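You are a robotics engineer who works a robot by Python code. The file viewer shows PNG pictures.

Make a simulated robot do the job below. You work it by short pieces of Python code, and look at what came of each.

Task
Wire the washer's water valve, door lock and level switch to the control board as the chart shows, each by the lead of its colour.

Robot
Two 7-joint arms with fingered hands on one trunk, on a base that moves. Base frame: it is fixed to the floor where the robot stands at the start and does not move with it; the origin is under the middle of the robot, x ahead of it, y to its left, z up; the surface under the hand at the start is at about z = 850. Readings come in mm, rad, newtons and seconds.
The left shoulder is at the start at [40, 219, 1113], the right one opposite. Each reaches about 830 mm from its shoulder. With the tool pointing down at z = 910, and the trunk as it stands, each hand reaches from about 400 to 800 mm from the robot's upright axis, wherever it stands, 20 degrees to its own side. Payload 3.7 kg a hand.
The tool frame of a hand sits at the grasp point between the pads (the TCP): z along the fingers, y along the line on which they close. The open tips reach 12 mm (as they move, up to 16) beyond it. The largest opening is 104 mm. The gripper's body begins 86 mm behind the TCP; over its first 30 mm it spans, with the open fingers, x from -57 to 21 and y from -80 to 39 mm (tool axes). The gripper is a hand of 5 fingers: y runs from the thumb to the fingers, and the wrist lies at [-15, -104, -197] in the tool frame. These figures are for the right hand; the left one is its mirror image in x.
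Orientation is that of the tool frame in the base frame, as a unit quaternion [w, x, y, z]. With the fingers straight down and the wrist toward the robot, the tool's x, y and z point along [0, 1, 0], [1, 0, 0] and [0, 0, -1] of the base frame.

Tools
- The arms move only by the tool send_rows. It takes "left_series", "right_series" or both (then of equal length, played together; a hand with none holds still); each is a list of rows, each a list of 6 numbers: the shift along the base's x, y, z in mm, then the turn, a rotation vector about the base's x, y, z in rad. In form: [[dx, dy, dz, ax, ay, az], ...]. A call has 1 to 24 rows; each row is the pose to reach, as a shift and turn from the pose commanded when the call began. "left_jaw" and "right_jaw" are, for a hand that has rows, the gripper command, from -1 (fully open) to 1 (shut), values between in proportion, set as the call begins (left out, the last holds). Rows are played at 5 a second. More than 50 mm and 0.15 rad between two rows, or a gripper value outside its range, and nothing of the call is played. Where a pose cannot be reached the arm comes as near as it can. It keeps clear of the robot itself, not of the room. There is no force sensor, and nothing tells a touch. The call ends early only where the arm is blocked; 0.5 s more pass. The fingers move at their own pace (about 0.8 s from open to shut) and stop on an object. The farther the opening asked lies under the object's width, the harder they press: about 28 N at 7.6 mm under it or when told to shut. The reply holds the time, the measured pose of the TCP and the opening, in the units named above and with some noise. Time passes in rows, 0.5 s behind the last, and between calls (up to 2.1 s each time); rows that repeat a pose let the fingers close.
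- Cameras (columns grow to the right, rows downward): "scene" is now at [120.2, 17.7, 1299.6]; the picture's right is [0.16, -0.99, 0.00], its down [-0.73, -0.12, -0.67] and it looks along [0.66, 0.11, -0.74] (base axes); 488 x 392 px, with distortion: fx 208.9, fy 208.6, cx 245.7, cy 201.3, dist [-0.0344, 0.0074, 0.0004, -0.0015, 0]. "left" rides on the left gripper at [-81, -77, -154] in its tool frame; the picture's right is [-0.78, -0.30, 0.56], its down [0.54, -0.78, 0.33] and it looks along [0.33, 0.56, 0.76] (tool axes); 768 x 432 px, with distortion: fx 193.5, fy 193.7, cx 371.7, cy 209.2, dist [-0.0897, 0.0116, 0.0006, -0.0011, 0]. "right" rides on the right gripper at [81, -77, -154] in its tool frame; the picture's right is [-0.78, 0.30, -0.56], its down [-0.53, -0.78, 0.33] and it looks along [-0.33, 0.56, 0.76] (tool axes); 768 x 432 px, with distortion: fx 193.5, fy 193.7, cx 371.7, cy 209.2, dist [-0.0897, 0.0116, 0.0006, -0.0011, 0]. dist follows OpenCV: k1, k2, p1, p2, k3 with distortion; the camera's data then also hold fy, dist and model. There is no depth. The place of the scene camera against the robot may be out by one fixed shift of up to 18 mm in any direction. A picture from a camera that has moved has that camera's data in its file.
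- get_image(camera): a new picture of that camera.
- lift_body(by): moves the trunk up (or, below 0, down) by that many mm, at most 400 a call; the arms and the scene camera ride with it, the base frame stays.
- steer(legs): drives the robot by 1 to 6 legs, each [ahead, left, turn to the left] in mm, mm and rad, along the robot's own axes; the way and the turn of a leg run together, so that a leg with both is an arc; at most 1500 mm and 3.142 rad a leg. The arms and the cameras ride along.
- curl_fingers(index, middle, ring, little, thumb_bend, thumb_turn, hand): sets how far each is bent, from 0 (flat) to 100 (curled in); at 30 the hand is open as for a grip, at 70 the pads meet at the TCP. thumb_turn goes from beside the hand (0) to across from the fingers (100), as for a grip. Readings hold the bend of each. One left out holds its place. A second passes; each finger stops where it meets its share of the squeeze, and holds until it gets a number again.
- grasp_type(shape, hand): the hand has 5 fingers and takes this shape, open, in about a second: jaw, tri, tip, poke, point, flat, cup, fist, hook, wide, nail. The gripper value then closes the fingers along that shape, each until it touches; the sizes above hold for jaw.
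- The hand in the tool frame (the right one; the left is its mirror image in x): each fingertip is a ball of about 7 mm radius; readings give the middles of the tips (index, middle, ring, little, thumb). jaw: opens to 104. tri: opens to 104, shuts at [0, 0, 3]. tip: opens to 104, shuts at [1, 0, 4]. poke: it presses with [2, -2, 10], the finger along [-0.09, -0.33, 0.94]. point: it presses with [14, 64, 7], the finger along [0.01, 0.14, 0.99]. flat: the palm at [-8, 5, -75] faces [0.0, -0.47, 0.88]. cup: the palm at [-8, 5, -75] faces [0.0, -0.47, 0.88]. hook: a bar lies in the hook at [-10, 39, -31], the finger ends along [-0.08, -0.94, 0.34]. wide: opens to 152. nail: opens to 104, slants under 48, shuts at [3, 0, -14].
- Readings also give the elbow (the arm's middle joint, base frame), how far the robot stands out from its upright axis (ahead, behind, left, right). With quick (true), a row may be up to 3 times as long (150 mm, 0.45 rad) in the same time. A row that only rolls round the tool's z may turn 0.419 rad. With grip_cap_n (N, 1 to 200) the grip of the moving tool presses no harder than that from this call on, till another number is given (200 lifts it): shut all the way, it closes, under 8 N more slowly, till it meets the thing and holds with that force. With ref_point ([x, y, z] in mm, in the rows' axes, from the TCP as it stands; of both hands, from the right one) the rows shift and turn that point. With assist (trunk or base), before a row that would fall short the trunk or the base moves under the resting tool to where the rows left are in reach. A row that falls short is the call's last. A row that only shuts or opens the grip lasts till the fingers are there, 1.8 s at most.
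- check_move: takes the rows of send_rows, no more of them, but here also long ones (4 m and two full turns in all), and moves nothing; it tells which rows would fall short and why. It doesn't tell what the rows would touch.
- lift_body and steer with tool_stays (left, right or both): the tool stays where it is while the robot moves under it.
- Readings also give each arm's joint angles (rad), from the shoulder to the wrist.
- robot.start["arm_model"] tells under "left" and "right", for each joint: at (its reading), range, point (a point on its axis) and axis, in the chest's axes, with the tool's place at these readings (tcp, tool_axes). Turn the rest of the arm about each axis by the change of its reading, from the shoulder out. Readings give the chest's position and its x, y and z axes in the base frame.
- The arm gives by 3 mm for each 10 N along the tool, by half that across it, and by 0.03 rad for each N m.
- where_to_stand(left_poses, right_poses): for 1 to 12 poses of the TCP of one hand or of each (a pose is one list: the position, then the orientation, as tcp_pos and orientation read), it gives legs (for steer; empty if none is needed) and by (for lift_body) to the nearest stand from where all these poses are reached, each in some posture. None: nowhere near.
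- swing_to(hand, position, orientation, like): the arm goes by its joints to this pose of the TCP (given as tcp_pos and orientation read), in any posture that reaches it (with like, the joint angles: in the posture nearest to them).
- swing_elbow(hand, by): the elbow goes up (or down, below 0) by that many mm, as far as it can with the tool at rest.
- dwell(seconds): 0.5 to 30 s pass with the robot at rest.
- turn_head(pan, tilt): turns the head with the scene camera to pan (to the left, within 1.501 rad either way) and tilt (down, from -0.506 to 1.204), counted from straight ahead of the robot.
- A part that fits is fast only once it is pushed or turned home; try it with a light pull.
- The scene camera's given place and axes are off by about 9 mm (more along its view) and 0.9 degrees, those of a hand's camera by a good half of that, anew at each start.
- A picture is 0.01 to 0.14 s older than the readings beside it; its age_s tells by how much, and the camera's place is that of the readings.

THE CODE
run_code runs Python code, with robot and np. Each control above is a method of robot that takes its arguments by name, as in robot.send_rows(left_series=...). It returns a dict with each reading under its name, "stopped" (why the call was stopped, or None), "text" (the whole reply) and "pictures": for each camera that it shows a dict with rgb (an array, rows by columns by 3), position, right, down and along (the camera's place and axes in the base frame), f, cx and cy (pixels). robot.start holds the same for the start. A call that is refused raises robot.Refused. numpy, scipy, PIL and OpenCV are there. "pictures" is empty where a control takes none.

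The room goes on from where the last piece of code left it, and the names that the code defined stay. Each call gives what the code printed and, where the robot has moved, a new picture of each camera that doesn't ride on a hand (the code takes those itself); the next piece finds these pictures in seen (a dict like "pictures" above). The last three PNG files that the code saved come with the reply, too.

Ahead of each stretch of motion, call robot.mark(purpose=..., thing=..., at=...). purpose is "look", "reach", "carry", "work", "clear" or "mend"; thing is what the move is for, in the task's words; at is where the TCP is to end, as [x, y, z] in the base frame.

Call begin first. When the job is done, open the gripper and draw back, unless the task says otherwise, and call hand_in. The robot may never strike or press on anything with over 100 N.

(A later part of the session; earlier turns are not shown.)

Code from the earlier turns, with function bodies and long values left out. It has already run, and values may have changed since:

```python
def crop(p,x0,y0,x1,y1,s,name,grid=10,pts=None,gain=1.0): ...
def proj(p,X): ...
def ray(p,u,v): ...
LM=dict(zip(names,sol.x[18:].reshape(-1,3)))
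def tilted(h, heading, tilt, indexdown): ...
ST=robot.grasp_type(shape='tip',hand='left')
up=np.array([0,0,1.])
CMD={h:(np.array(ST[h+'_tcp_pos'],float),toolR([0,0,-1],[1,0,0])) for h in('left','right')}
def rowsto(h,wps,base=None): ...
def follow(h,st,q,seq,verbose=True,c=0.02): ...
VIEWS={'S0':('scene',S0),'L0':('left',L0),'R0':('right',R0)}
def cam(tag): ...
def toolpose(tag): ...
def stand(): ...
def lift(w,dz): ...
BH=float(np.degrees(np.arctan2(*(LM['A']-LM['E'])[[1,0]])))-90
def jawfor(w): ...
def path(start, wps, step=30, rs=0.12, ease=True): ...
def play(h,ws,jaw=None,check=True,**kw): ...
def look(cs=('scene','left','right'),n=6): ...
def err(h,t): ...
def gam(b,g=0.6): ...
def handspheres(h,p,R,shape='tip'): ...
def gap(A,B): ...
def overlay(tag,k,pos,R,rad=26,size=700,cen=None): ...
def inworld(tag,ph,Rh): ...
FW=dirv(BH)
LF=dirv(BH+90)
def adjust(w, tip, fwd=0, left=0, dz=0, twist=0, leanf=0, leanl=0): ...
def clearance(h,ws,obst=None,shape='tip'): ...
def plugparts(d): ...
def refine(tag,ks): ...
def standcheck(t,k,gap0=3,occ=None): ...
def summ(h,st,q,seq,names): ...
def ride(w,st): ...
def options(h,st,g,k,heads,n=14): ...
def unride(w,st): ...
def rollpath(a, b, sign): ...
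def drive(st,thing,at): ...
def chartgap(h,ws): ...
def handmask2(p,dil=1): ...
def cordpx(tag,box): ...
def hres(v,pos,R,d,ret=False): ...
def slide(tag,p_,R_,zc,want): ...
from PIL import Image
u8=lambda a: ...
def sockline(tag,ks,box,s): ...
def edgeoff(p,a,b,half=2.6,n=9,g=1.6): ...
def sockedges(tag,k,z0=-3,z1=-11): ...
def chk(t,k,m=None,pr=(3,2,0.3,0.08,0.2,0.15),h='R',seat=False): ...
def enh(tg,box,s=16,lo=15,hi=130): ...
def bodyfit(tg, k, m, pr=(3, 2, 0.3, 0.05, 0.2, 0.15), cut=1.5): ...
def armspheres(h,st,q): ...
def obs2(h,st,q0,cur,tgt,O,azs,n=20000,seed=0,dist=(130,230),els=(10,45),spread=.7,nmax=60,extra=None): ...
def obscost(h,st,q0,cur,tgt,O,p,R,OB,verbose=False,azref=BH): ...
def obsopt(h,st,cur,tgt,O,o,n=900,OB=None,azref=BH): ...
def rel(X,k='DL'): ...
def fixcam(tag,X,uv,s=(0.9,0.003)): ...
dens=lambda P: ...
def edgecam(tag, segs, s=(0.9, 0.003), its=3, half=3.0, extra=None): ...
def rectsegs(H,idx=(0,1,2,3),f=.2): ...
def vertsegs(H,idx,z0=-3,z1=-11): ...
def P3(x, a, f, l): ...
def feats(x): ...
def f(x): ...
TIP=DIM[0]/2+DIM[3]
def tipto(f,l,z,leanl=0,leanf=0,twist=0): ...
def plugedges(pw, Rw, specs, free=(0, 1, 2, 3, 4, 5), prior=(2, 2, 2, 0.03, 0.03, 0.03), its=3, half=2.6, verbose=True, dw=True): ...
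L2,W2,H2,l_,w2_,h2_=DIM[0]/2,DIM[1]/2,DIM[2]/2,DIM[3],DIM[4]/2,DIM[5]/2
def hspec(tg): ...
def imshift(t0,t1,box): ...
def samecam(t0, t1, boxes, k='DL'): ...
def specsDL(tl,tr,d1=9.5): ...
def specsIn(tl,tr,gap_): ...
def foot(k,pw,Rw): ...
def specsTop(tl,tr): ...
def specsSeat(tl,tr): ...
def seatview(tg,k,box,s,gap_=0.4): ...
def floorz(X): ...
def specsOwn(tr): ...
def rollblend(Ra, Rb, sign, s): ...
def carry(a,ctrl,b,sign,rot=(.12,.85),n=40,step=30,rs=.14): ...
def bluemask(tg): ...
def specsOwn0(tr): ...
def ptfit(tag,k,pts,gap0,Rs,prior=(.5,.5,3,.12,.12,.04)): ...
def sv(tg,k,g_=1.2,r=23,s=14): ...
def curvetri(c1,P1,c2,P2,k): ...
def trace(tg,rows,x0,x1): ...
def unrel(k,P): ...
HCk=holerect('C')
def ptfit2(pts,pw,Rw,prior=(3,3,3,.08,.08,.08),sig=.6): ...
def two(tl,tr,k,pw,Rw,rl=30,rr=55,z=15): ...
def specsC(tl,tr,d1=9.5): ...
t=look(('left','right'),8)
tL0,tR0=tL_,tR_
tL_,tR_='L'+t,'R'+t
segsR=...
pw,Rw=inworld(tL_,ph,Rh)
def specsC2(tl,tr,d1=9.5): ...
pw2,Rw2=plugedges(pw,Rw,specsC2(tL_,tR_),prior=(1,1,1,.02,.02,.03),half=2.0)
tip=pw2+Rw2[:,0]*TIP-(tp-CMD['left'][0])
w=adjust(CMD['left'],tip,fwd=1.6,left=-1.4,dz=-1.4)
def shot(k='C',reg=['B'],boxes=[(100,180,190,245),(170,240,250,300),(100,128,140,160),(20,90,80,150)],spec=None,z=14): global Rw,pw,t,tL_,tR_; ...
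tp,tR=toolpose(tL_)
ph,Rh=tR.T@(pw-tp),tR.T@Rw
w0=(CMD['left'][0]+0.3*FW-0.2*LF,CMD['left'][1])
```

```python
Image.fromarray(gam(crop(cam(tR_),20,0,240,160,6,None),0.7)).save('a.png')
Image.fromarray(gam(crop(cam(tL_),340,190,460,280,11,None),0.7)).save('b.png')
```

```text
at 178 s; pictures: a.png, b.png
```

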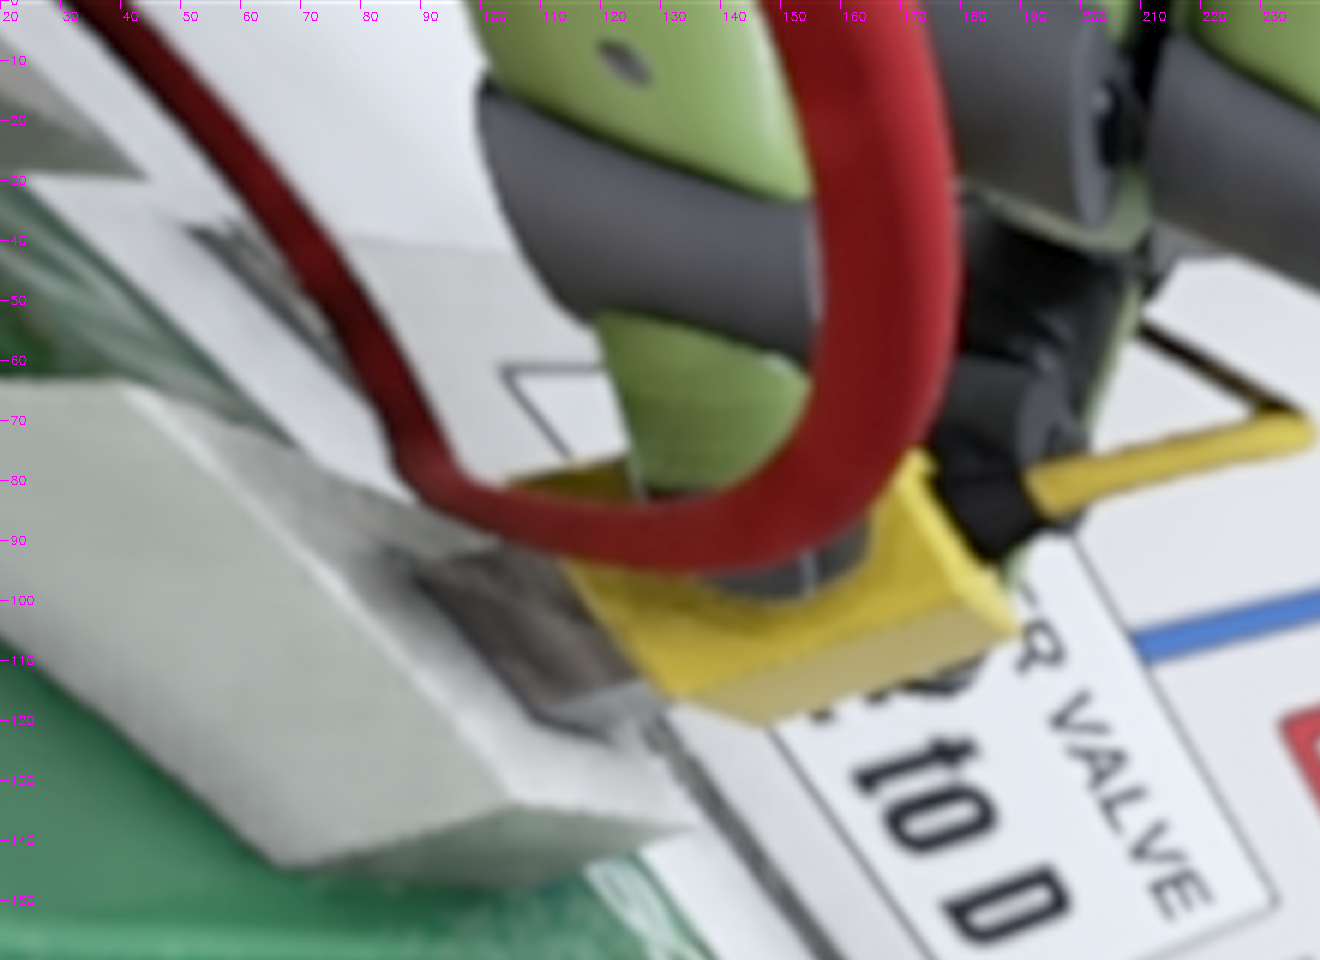

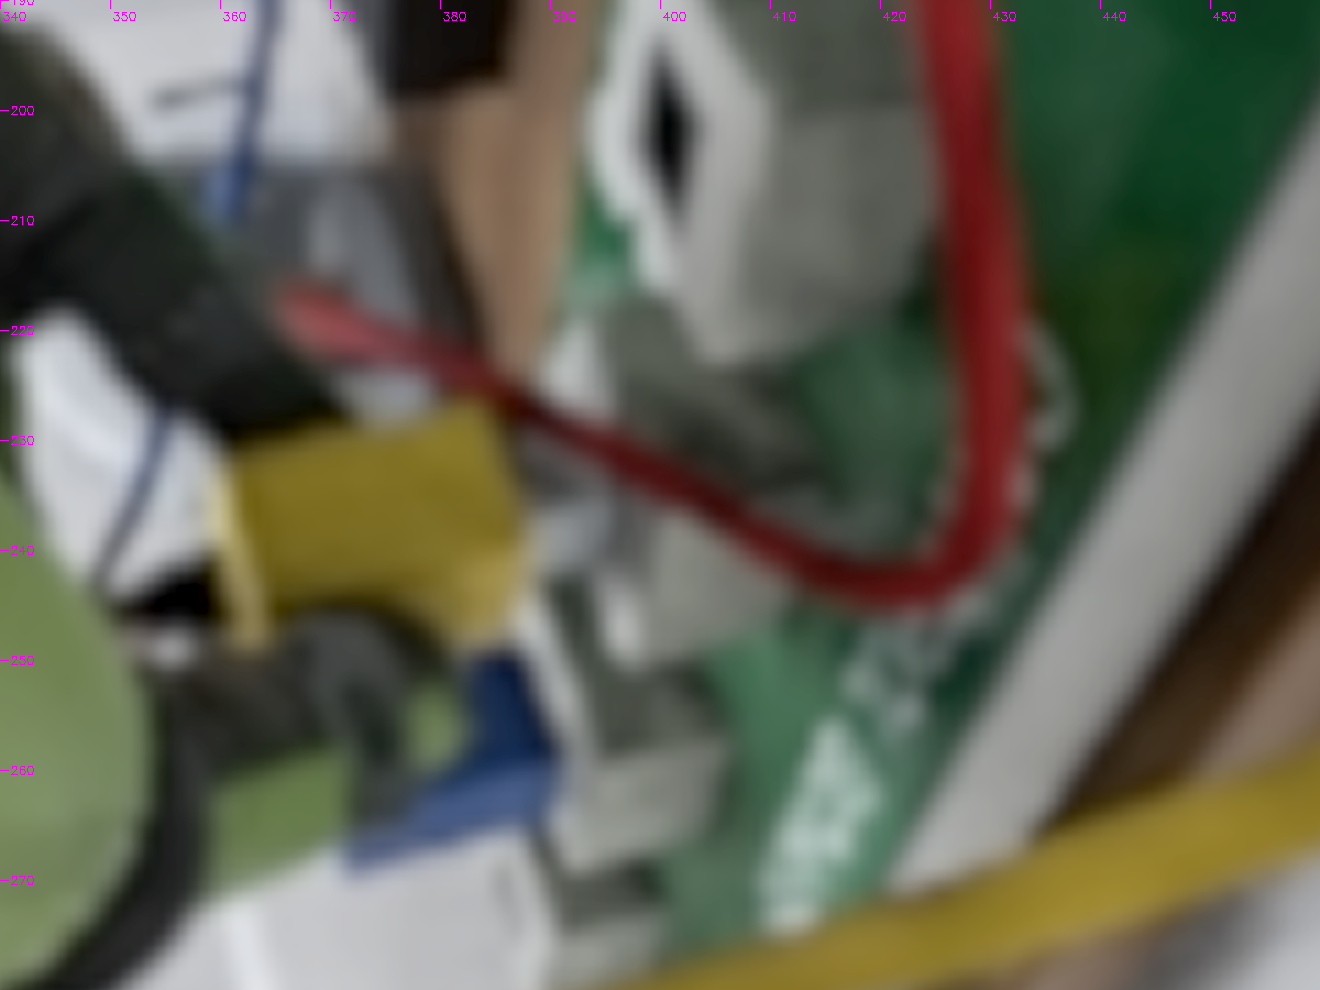

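```python
P1=[(58,20),(72,40),(84,60),(90,75),(95,82),(103,85),(112,87.5),(122,89),(135,89),(148,86),(158,78),(165,62)]
P2=[(364,216.5),(368,219),(374,220.5),(380,223),(386,226.5),(393,230.5),(400,234),(407,238),(414,241.7),(421,243.5),(427,241),(430,232)]
X=curvetri(cam(tR_),P1,cam(tL_),P2,'C')
pts=[(tR_,(L2,-W2,-H2),(131.5,116.5)),(tR_,(L2,W2,-H2),(147,121.5)),(tR_,(-L2,W2,-H2),(190,105)),(tR_,(-L2,-W2,-H2),(180,99.5)),(tR_,(L2,-W2,H2),(103,80)),
 (tL_,(L2,-W2,H2),(384.3,226.0)),(tL_,(L2,W2,H2),(388.3,239.5)),(tL_,(L2,W2,-H2),(386.5,248)),(tL_,(-L2,W2,H2),(364,244.5))]
pw,Rw=ptfit2(pts,pw,Rw);foot('C',pw,Rw)
tp,tR=toolpose(tL_);print(rel(tp+np.array(ST['left_fingertips'])@tR.T,'C'))
```

```text
[39.4 55.3 -4.2] 0.6
[37.5 46.5 -5.1] 0.2
[31.8 35.1 -5.2] 0.0
[15.  20.8 -1.1] 0.0
[-5.9  8.7  6.9] 0.0
[-23.1  -0.1  15.4] 0.1
[-28.6  -3.8  19.4] 0.1
[-35.2  -7.   23.5] 5.7
[-33.5  -6.4  25.1] 15.5
[-30.9  -4.5  27.3] 25.3
[-26.8  -0.3  29.6] 33.2
[-19.4   8.8  32.7] 40.3
res [-0.7  0.  -0.7 -0.7 -0.6 -0.2  0.2 -0.5  0.3  1.2 -0.8  1.3 -0.2 -0.2 -0.3 -0.3 -0.7  0.4]
tip: fwd 0.63 left -0.53 up -2.87 | axis lean fwd -0.1 left -1.8 deg | twist 0.1
foot fwd 0.7 left -0.1 gap 10.2
[[-11.8   1.6  25.4]
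 [  8.2  44.7  70. ]
 [  9.8  39.8  87.3]
 [ 11.   36.3 101.1]
 [ 14.1   1.7  25. ]]
at 178 s; pictures: none, as the robot has not moved
```

```python
tp,tR=toolpose(tL_);ph,Rh=tR.T@(pw-tp),tR.T@Rw
w0=CMD['left']
play('left',[lift(w0,-3),lift(w0,-6)])
shot(z=10)
Image.fromarray(np.hstack([gam(crop(cam(tR_),50,20,210,160,5,None),0.7),gam(crop(cam(tL_),345,195,435,265,10,None),0.7)])).save('b.png')
print(ST['left_fingertips'])
```

```text
t 178.9 stopped None base [209.7, -16.3, 0.146] chest [213.8, -20.2, 1214.3]
left [687.5, -9.4, 926.8] [0.299, 0.684, -0.579, 0.329] w 10.8 q [1.045, 0.075, -0.915, 0.803, 1.866, -1.775, -2.784] tips [0.0, 13.2, 4.6] [0.0, -10.0, 3.5]
actual-cmd [1.28 1.07 2.07] rot(mrad) [-3.47 -4.07  1.28]
L87 B shift 4.96 [2.07 1.01]
dv [-1.2  -0.6   0.15] [ 1.09 -2.24 -0.19] res px [-0.16 -0.08]
tip: fwd 0.80 left 0.45 up -6.93 | axis lean fwd 0.0 left -2.0 deg | twist 0.1
foot fwd 0.8 left 0.9 gap 6.2
[[0.0, 13.2, 4.6], [8.1, -2.4, -58.7], [24.8, -3.7, -65.4], [37.9, -4.7, -71.1], [0.0, -10.0, 3.5]]
at 179 s; pictures: scene, a.png, b.png
```

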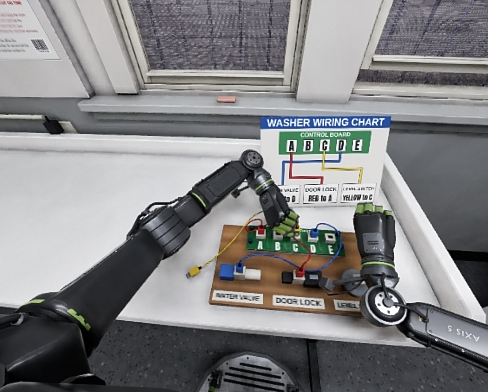

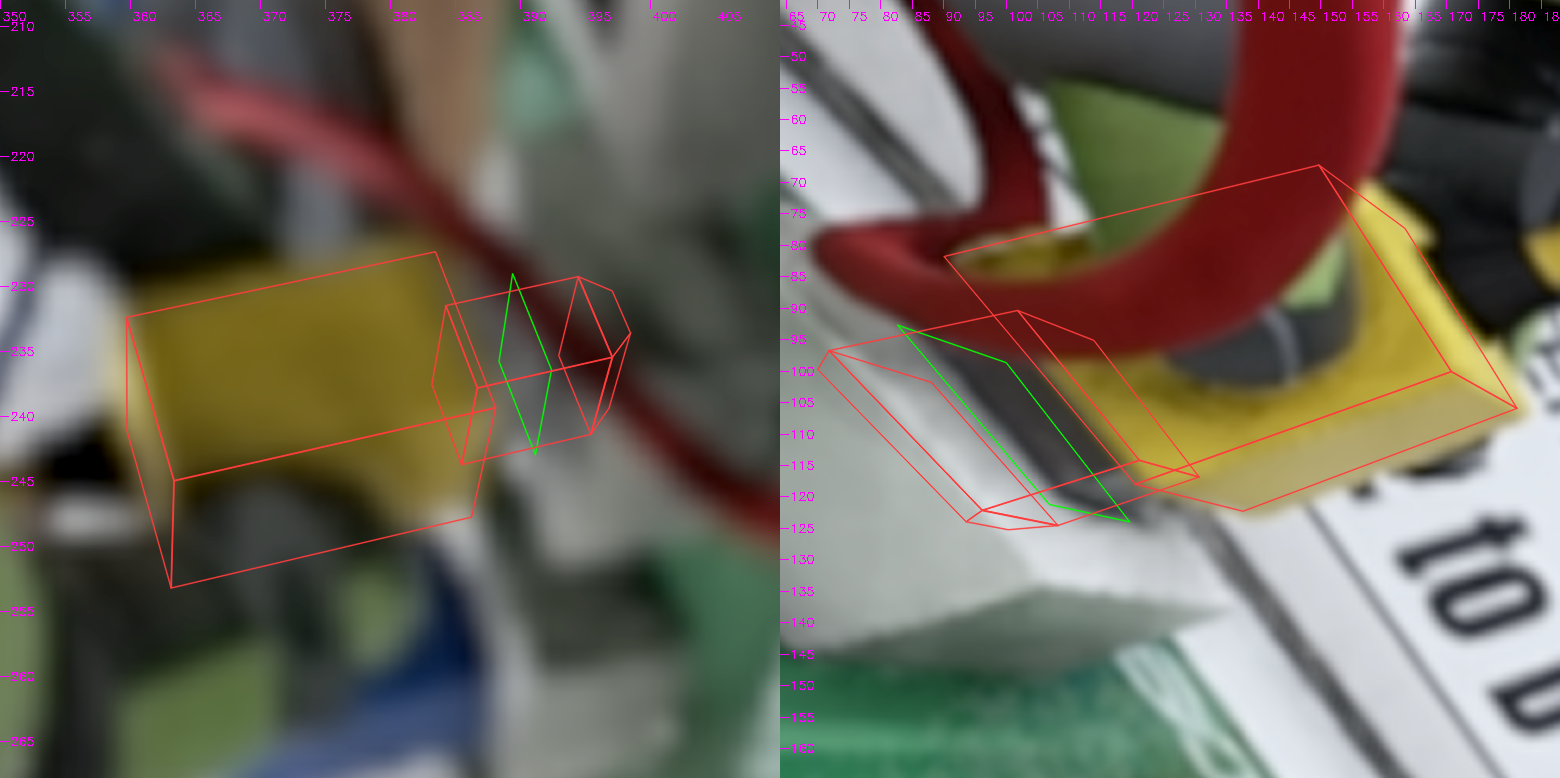

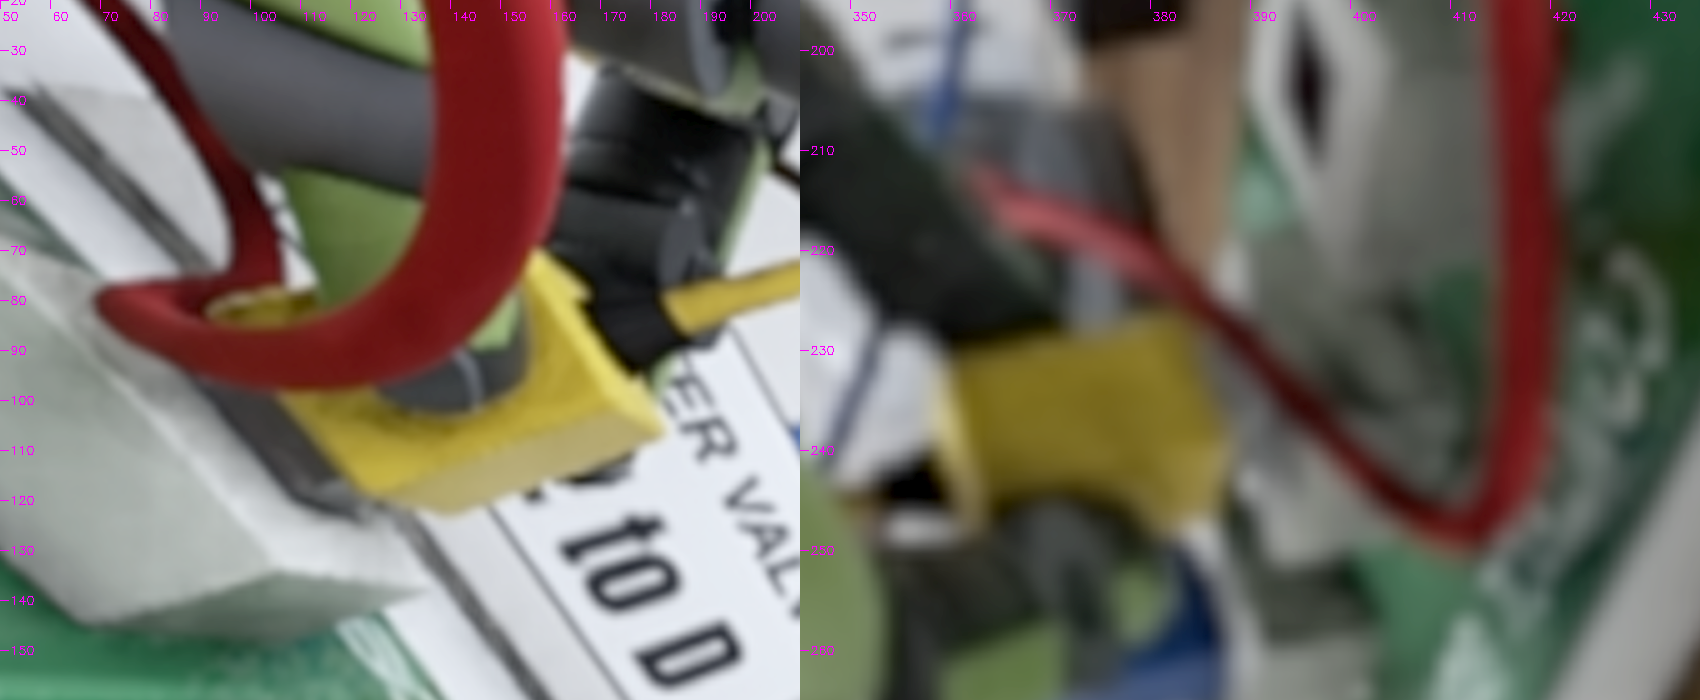

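```python
P1=[(72,20),(90,50),(100,66),(100,74),(93,78),(84,79.5),(75,80.5),(76,83),(82,86.5),(90,89.5),(100,91),(110,91),(122,87)]
P2=[(362,212),(367,216),(374,218.3),(380,222),(386,227),(392,233),(399,240),(405,245),(411,248),(416,243),(417.5,230),(417.5,215)]
X=curvetri(cam(tR_),P1,cam(tL_),P2,'C')
pts=[(tR_,(L2,-W2,-H2),(122,118.5)),(tR_,(L2,W2,-H2),(139,123.5)),(tR_,(-L2,W2,-H2),(183,106.5)),(tR_,(-L2,-W2,-H2),(172,100.5)),
 (tL_,(L2,-W2,H2),(383.5,226.0)),(tL_,(L2,W2,H2),(388.3,239.5)),(tL_,(L2,W2,-H2),(386.5,247)),(tL_,(-L2,W2,H2),(363.5,244.5))]
pw,Rw=ptfit2(pts,pw,Rw);foot('C',pw,Rw)
tp,tR=toolpose(tL_);print(rel(tp+np.array(ST['left_fingertips'])@tR.T,'C'))
Image.fromarray(np.vstack([gam(np.clip(VIEWS[c+t][1]['rgb'],0,255)) for c in 'LR'])).save('c.png')
```

```text
[40.1 56.4  0.8] 0.5
[15.4 31.2  6.3] 0.0
[28.4 30.7  0.3] 1.6
[26.2 26.1 -1.4] 1.2
[10.  17.6  1.2] 0.1
[-38.8  -4.   18.2] 0.1
[ 25.9  24.5 -12.2] 1.1
[ 25.5  23.3 -12.6] 0.1
[-44.5  -8.3  18.9] 0.0
[1.9 9.8 0.3] 0.0
[21.6 16.5 -4.8] 0.6
[23.1 17.3 -3. ] 9.6
[26.1 20.5  0.2] 20.5
res [-0.1  0.4 -0.4 -0.1 -1.  -0.1 -0.  -0.2 -0.6  1.4 -0.6 -0.2 -0.9  0.6 -0.3  0.6]
tip: fwd -0.08 left -0.63 up -6.57 | axis lean fwd -0.9 left -2.9 deg | twist -0.4
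foot fwd 0.1 left 0.0 gap 6.5
[[-11.9   1.7  21.6]
 [  8.2  45.9  65.8]
 [  9.7  41.1  83.1]
 [ 10.9  37.6  96.9]
 [ 11.3   1.   21.5]]
at 179 s; pictures: c.png
```

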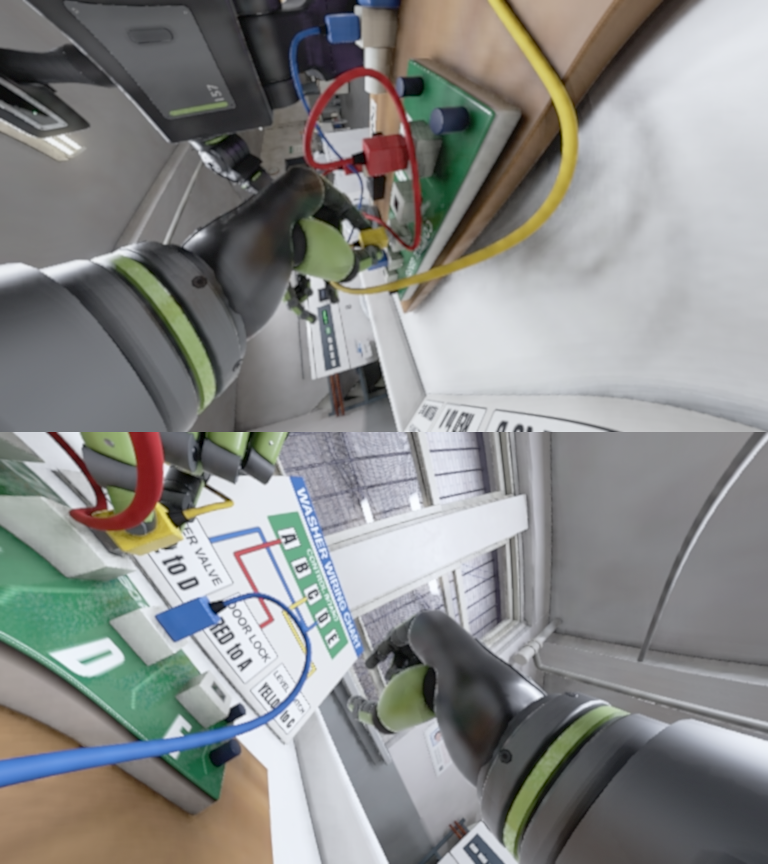

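```python
pC,RC=pw.copy(),Rw.copy()
w0=lift(CMD['left'],2.5)
robot.mark(purpose='work',thing='yellow lead, first plug in socket C',at=w0[0].tolist())
play('left',[w0])
play('left',[w0]*2,jaw=jawfor(30),grip_cap_n=200)
shot(z=10);pw,Rw=pC,RC;two(tL_,tR_,'C',pw,Rw,30,62,10)
Image.fromarray(np.hstack([gam(crop(cam(tR_),50,20,210,160,5,None),0.7),gam(crop(cam(tL_),345,195,435,265,10,None),0.7)])).save('b.png')
print(ST['left_fingertips'])
```

```text
t 179.3 stopped None base [209.7, -16.3, 0.146] chest [213.1, -21.8, 1212.9]
left [687.6, -9.6, 927.2] [0.298, 0.686, -0.578, 0.327] w 10.7 q [1.047, 0.077, -0.913, 0.808, 1.864, -1.775, -2.777] tips [0.0, 13.2, 4.6] [0.0, -10.0, 3.5]
t 181.0 stopped None base [209.7, -16.3, 0.146] chest [213.4, -18.7, 1213.5]
left [688.3, -8.7, 923.1] [0.298, 0.686, -0.578, 0.326] w 30.2 q [1.044, 0.077, -0.915, 0.81, 1.862, -1.773, -2.777] tips [-0.1, 22.3, 3.5] [0.2, -22.8, 3.4]
actual-cmd [ 0.59  0.97 -1.21] rot(mrad) [ 1.22 -0.8   1.86]
L88 B shift 1.49 [0.64 0.58]
dv [-0.37 -0.34  0.04] [ 0.63 -0.69 -0.09] res px [-0.05 -0.04]
tip: fwd 0.71 left 0.58 up -8.71 | axis lean fwd -0.0 left -1.6 deg | twist 0.2
foot fwd 0.7 left 1.0 gap 4.4
[[-0.1, 22.3, 3.5], [9.2, -3.7, -48.2], [25.1, -7.1, -55.9], [37.4, -8.5, -62.1], [0.2, -22.8, 3.4]]
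at 181 s; pictures: scene, a.png, b.png
```

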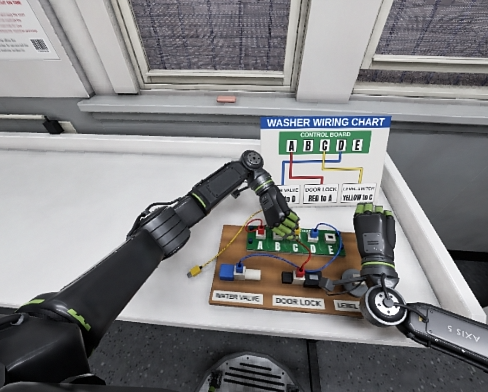

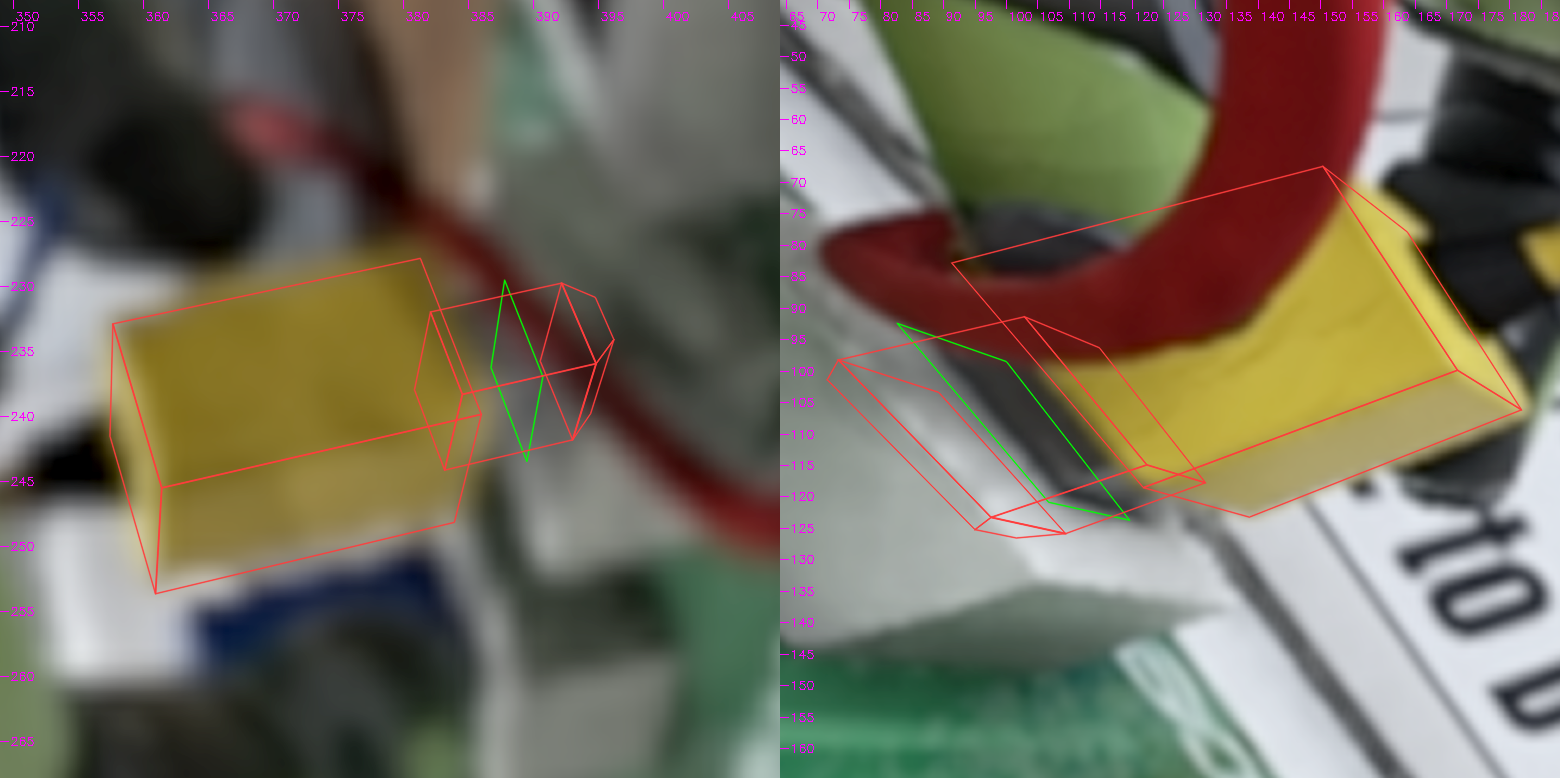

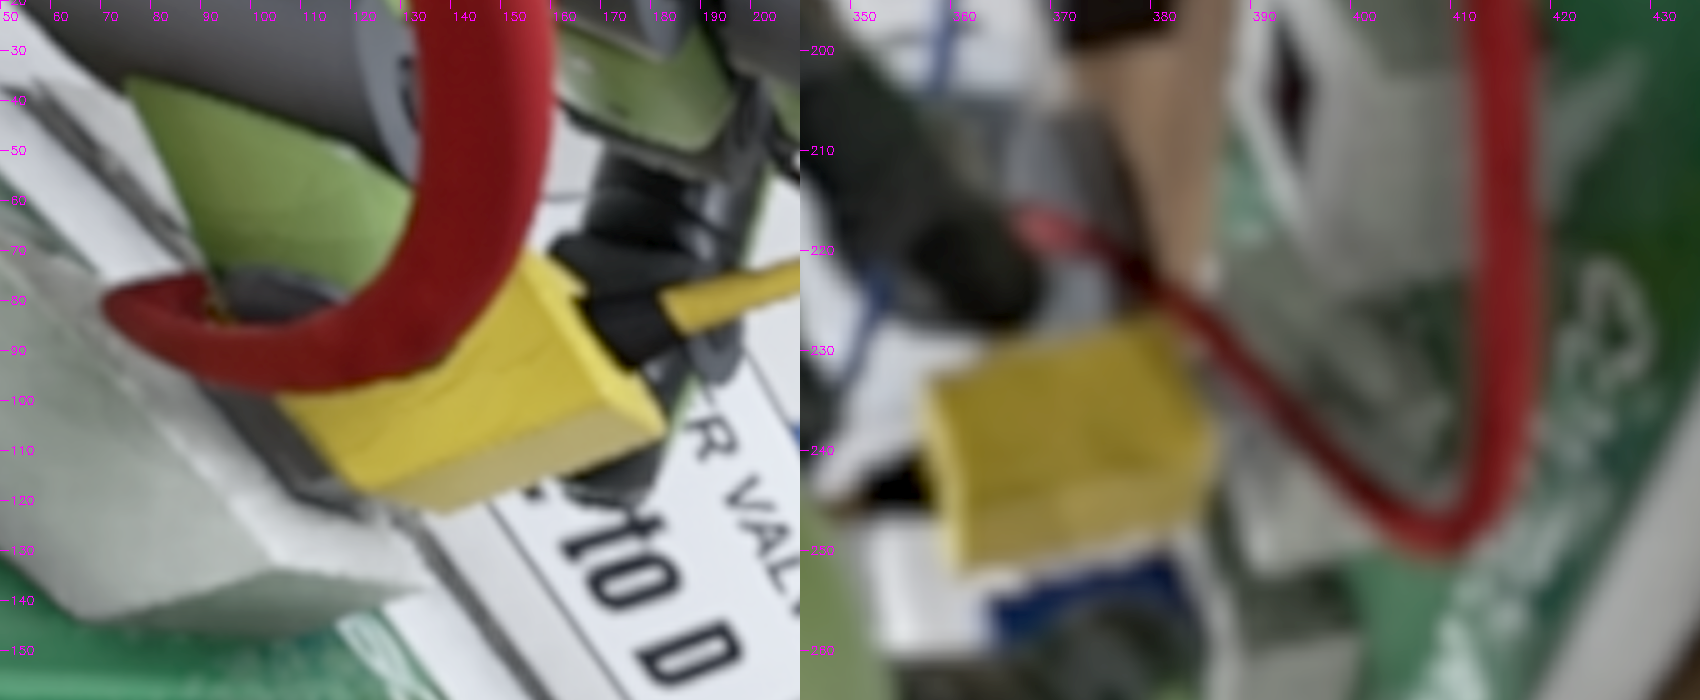

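```python
off=toolpose(tL_)[0]-CMD['left'][0]
def pinch(k,head,tilt,f,l,z,h='left',off=np.zeros(3)):
    R=tilted(h,BH+head,tilt,True);return LM[k]+f*FW+l*LF+z*up-R@np.array([0,0.3,3.7])-off,R
for uv in [(85,79),(73,80.5),(82,86.5),(95,91)]:
    c=cam(tR_);d=ray(c,*uv);print(uv,[rel(c['position']+d*((f-(c['position']-LM['C'])@FW)/(d@FW)),'C')[0].tolist() for f in(-7,-20,-30,-45,-60)])
tp,tR=toolpose(tL_);print(rel(tp+np.array(ST['left_fingertips'])@tR.T,'C'))
wp=[pinch('C',-90,38,0,-7,21,off=off),pinch('C',-90,28,0,-13,17,off=off),pinch('C',-90,25,0,-12,11,off=off),pinch('C',-90,23,0,2,11,off=off),pinch('C',-90,22,0,1,23,off=off)]
st=stand();follow('left',st,np.array(ST['left_joint angles']),[CMD['left']]+wp)
print(chartgap('left',wp),clearance('left',wp))
SR=np.vstack([handspheres('right',*CMD['right']),armspheres('right',st,np.array(ST['right_joint angles']))]);print([round(gap(handspheres('left',*w),SR)) for w in wp])
print(robot.check_move(left_series=rowsto('left',path(CMD['left'],wp,8,.1)))['text'])
```

```text
(85, 79) [[-7.0, 10.0, 5.3], [-20.0, 4.1, 10.7], [-30.0, -0.4, 14.9], [-45.0, -7.1, 21.2], [-60.0, -13.9, 27.5]]
(73, 80.5) [[-7.0, 10.0, 1.5], [-20.0, 4.2, 7.3], [-30.0, -0.3, 11.8], [-45.0, -7.1, 18.4], [-60.0, -13.9, 25.1]]
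(82, 86.5) [[-7.0, 7.5, 2.5], [-20.0, 1.9, 8.2], [-30.0, -2.4, 12.6], [-45.0, -8.9, 19.1], [-60.0, -15.4, 25.7]]
(95, 91) [[-7.0, 5.1, 5.2], [-20.0, -0.3, 10.7], [-30.0, -4.5, 14.8], [-45.0, -10.7, 21.1], [-60.0, -16.9, 27.4]]
[[-21.    3.2  20.7]
 [  8.6  36.6  58.7]
 [ 12.3  32.7  75.9]
 [ 14.   30.   89.4]
 [ 24.    0.1  19.5]]
    0.28 0 [ 1.21  0.09 -1.25  0.86  2.   -1.62 -2.56] elbow [ 338.  226. -105.] wrist [ 569.   45. -122.]
    0.36 0 [ 1.3  -0.02 -1.4   0.74  2.03 -1.65 -2.49] elbow [345. 193. -80.] wrist [ 572.    9. -110.]
    0.35 0 [ 1.32 -0.05 -1.44  0.7   2.04 -1.66 -2.48] elbow [345. 182. -75.] wrist [ 572.    0. -112.]
    0.34 0 [ 1.33 -0.02 -1.48  0.74  2.06 -1.66 -2.45] elbow [347. 192. -72.] wrist [ 572.    7. -109.]
    0.33 0 [ 1.36 -0.02 -1.5   0.74  2.08 -1.67 -2.43] elbow [349. 191. -63.] wrist [572.   3. -96.]
[101, 113, 112, 113, 120] [(14, 0), (10, -2), (4, -7), (4, -6), (16, -2)]
[94, 81, 79, 89, 83]
every row is in reach
left fingertips at the last pose, as now bent (base frame): [[665.0, -18.0, 925.0], [688.0, -1.0, 977.0], [694.0, -12.0, 990.0], [697.0, -20.0, 1000.0], [709.0, -7.0, 926.0]]
at 181 s; pictures: scene
```

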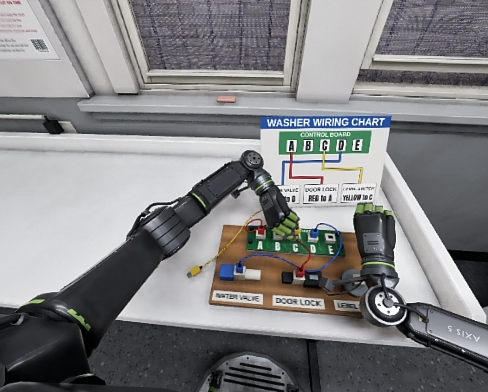

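```python
robot.mark(purpose='mend',thing='red lead caught under the yellow plug',at=wp[3][0].tolist())
ws=path(CMD['left'],wp[:3],7,.1)+path(wp[2],[wp[3]],5,.1);print(len(ws))
play('left',ws)
def shot2(k='C',reg=['B'],boxes=[(100,180,190,245),(170,240,250,300),(20,110,100,160)]):
    global t,tL_,tR_
    t=look(('left','right'),8);err('left',t)
    tR0=tR_;tL_,tR_='L'+t,'R'+t
    samecam(tR0,tR_,boxes,k);refine(tL_,reg)
    tp,tR=toolpose(tL_);print(rel(tp+np.array(ST['left_fingertips'])@tR.T,k)[[0,4]])
    u,v=proj(cam(tL_),LM[k]+12*up)[0]
    Image.fromarray(np.hstack([gam(crop(cam(tR_),50,20,210,160,5,None),0.7),gam(crop(cam(tL_),int(u)-40,int(v)-35,int(u)+40,int(v)+35,10,None),0.7)])).save('b.png')
shot2();two(tL_,tR_,'C',pC,RC,30,62,10)
```

```text
11
t 183.7 stopped None base [209.7, -16.3, 0.146] chest [212.7, -20.1, 1211.5]
left [686.5, -10.0, 918.1] [0.126, 0.764, -0.613, 0.155] w 29.6 q [1.244, -0.017, -1.237, 0.777, 1.831, -1.754, -2.398] tips [-0.1, 22.3, 3.5] [0.2, -22.8, 3.4]
actual-cmd [1.98 1.04 0.31] rot(mrad) [-2.62  5.1   1.25]
L89 B shift 0.86 [0.08 0.95]
dv [-0.04 -0.57  0.02] [ 1.12 -0.1  -0.21] res px [-0.01 -0.08]
[[-20.8   2.1  12.5]
 [ 24.3   1.9  12.4]]
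at 184 s; pictures: scene, b.png, a.png
```

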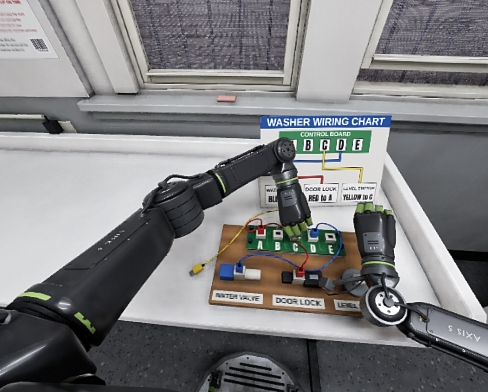

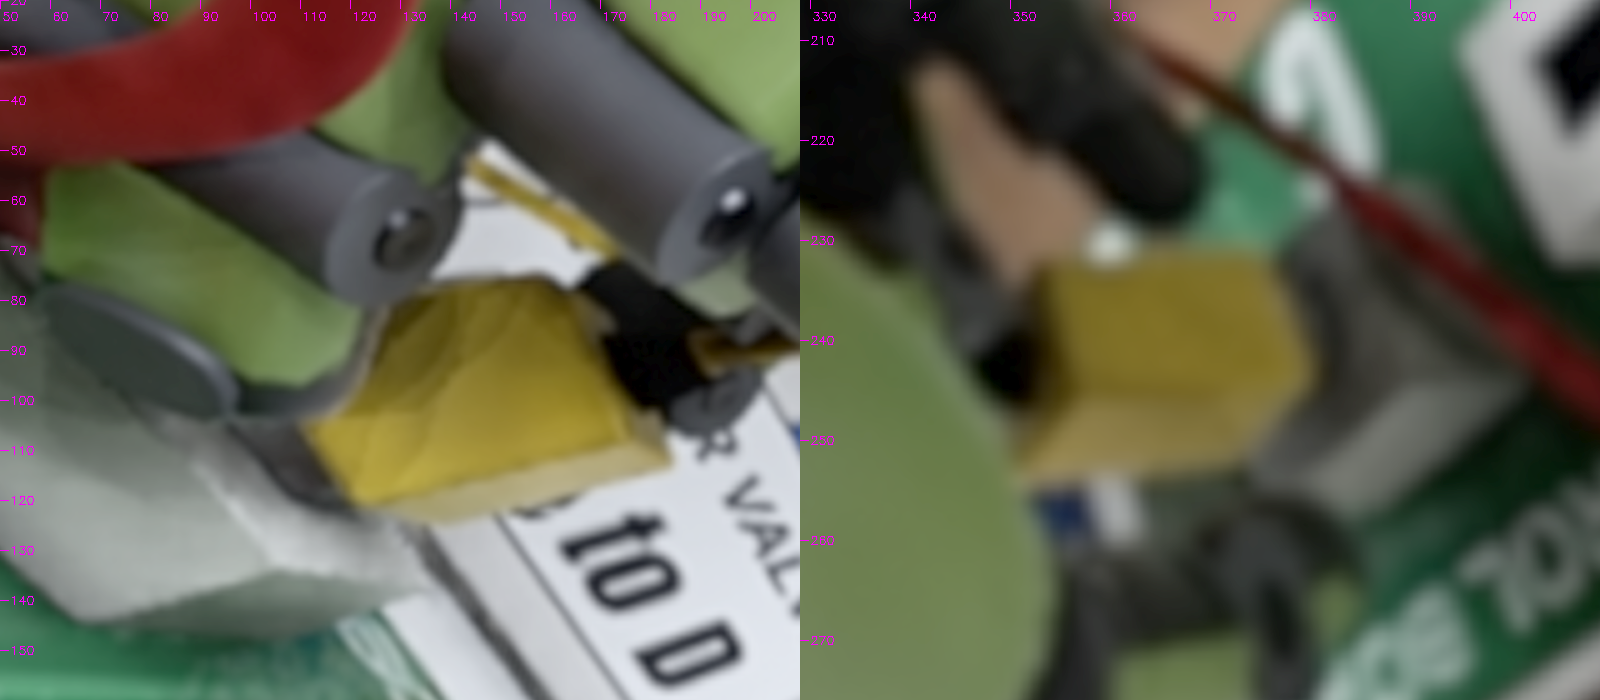

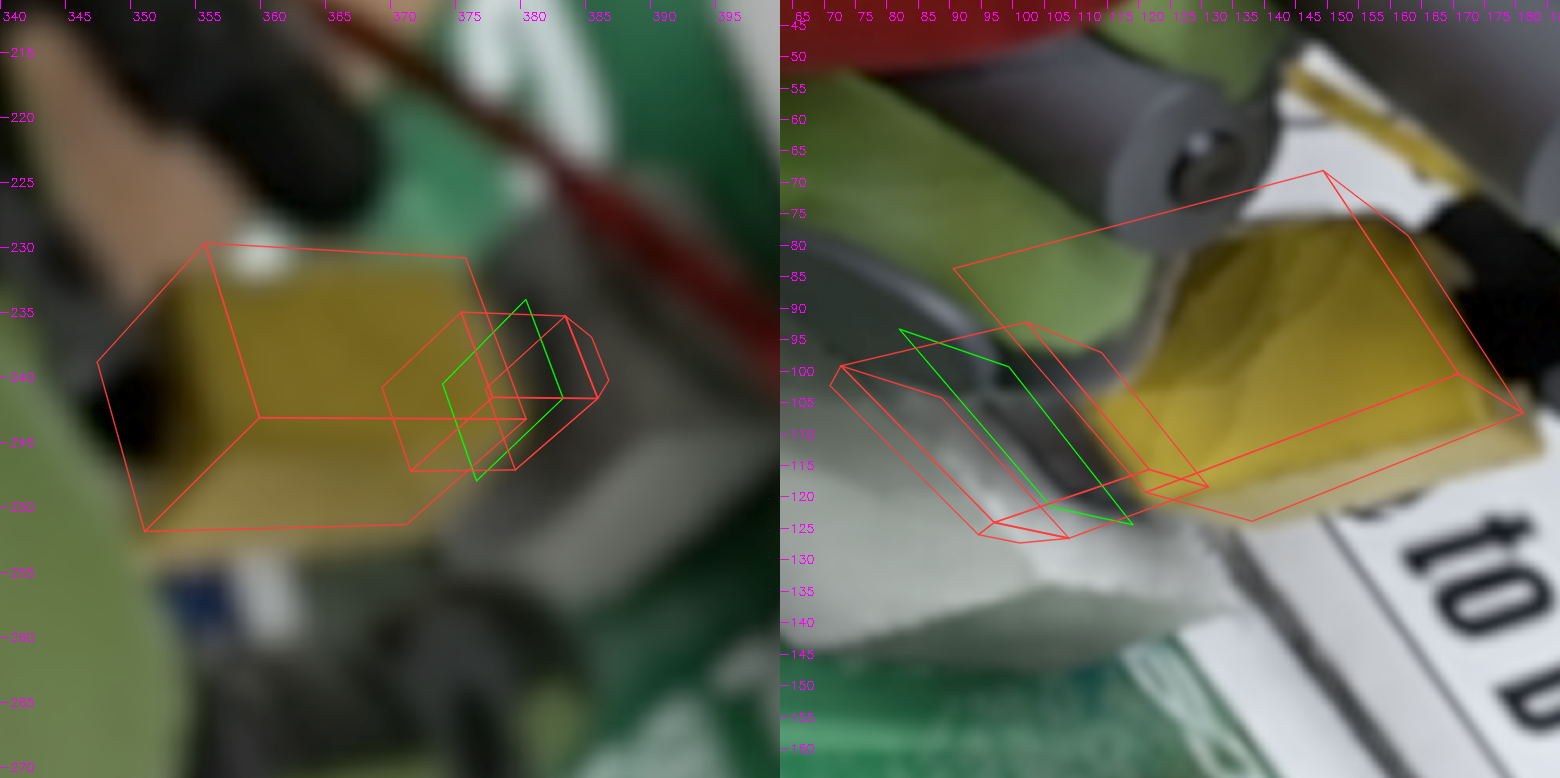

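```python
off=toolpose(tL_)[0]-CMD['left'][0];print(off)
off=np.array([1.3,1.0,-0.3])
w=pinch('C',-90,21,0,0,24,off=off)
robot.mark(purpose='reach',thing='yellow lead, first plug in socket C',at=w[0].tolist())
play('left',[pinch('C',-90,23,0,3,16,off=off),pinch('C',-90,22,0,2.5,22,off=off),w])
shot2();two(tL_,tR_,'C',pC,RC,30,62,10)
```

```text
[1.25 1.3  0.4 ]
t 185.0 stopped None base [209.7, -16.3, 0.146] chest [214.1, -20.3, 1213.4]
left [685.4, -13.7, 928.8] [0.113, 0.768, -0.615, 0.142] w 29.6 q [1.278, -0.026, -1.269, 0.787, 1.855, -1.761, -2.354] tips [-0.1, 22.3, 3.5] [0.2, -22.8, 3.4]
actual-cmd [-0.62  0.73 -1.66] rot(mrad) [0.78 0.33 1.45]
L90 B shift 1.06 [ 0.25 -1.14]
dv [-0.15  0.69  0.01] [-1.39 -0.31  0.36] res px [-0.02  0.1 ]
[[-23.2  -0.4  22.9]
 [ 21.9  -0.5  23.1]]
at 185 s; pictures: scene, b.png, a.png
```

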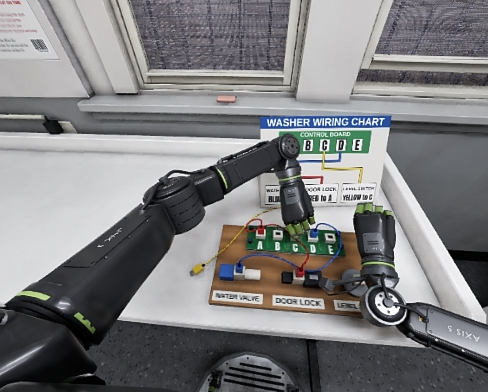

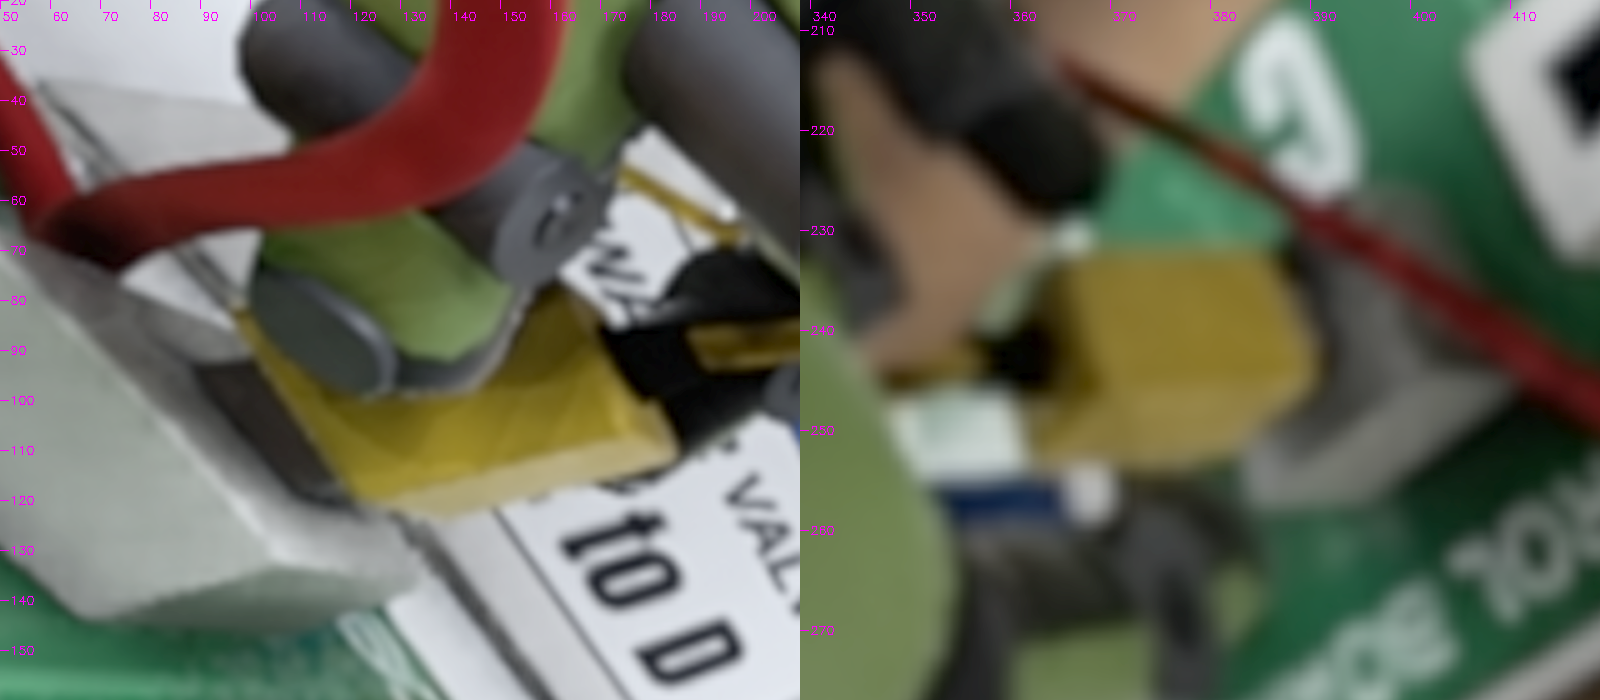

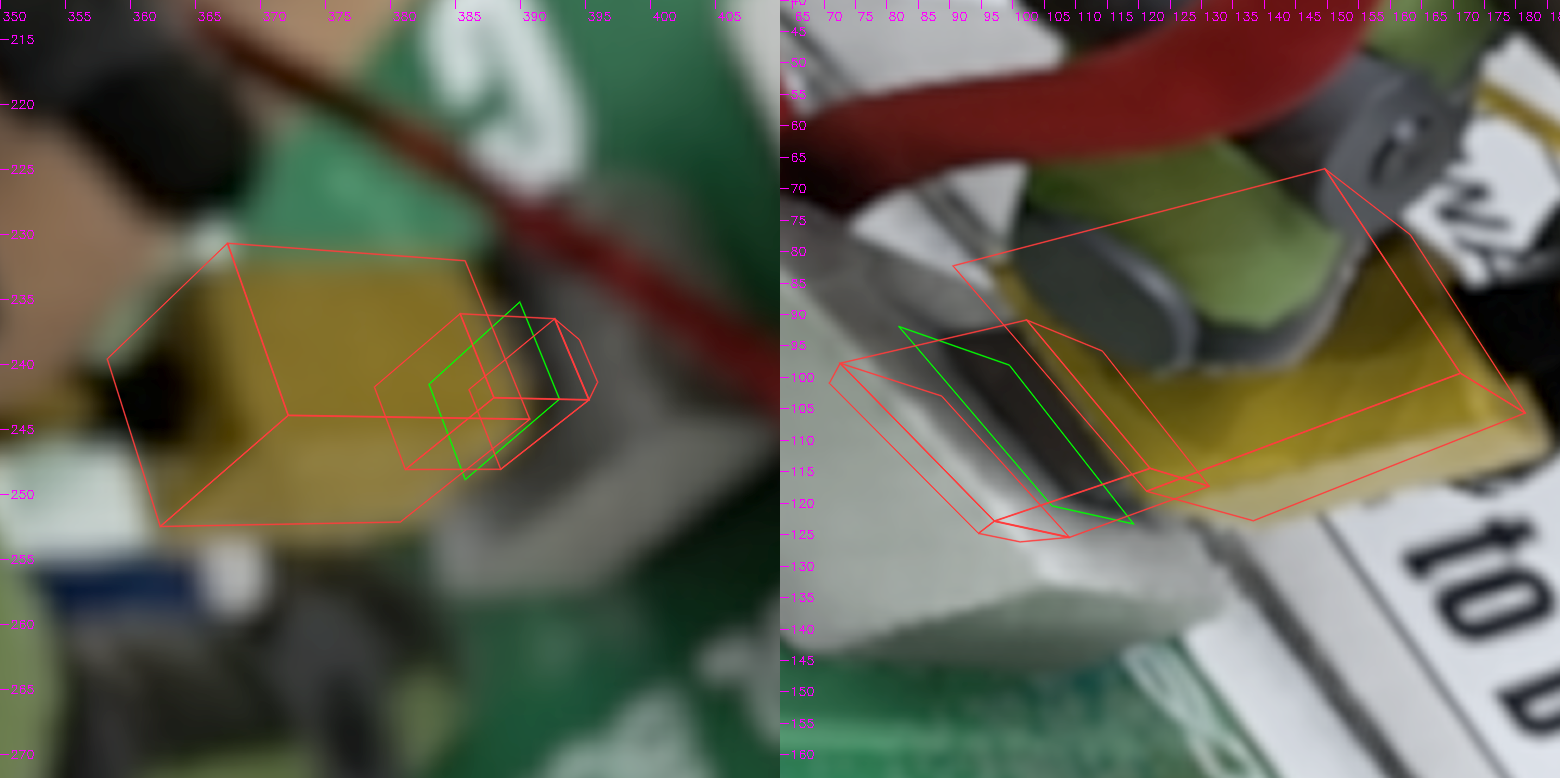

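```python
pts=[(tR_,(L2,-W2,-H2),(122,120.3)),(tR_,(L2,W2,-H2),(139,124.3)),(tR_,(-L2,W2,-H2),(185.5,112)),(tR_,(-L2,-W2,-H2),(174.5,107)),(tR_,(L2,-W2,H2),(96,82)),
 (tL_,(L2,-W2,H2),(386,231.8)),(tL_,(L2,W2,H2),(391,245)),(tL_,(L2,W2,-H2),(382,253)),(tL_,(-L2,W2,H2),(369.5,245.5)),(tL_,(-L2,-W2,H2),(365.5,232.5)),(tL_,(-L2,W2,-H2),(361,254))]
pw,Rw=ptfit2(pts,pC,RC,prior=(1,1,2,.1,.1,.1));foot('C',pw,Rw)
print('axis at pinch height',rel(pw-Rw[:,0]*4.5,'C'))
two(tL_,tR_,'C',pw,Rw,30,62,10)
```

```text
res [-0.3 -0.5 -0.5 -0.6 -1.6 -0.7 -0.5 -0.6  0.4  1.4 -1.3  1.  -1.3 -0.1 -0.7  0.  -0.3  0.5 -0.8  0.4  0.3  0.6]
tip: fwd 0.84 left 0.52 up -6.17 | axis lean fwd -0.3 left 3.9 deg | twist 0.7
foot fwd 0.9 left -0.4 gap 6.9
axis at pinch height [[ 1.  -1.5 23.6]]
at 185 s; pictures: a.png
```

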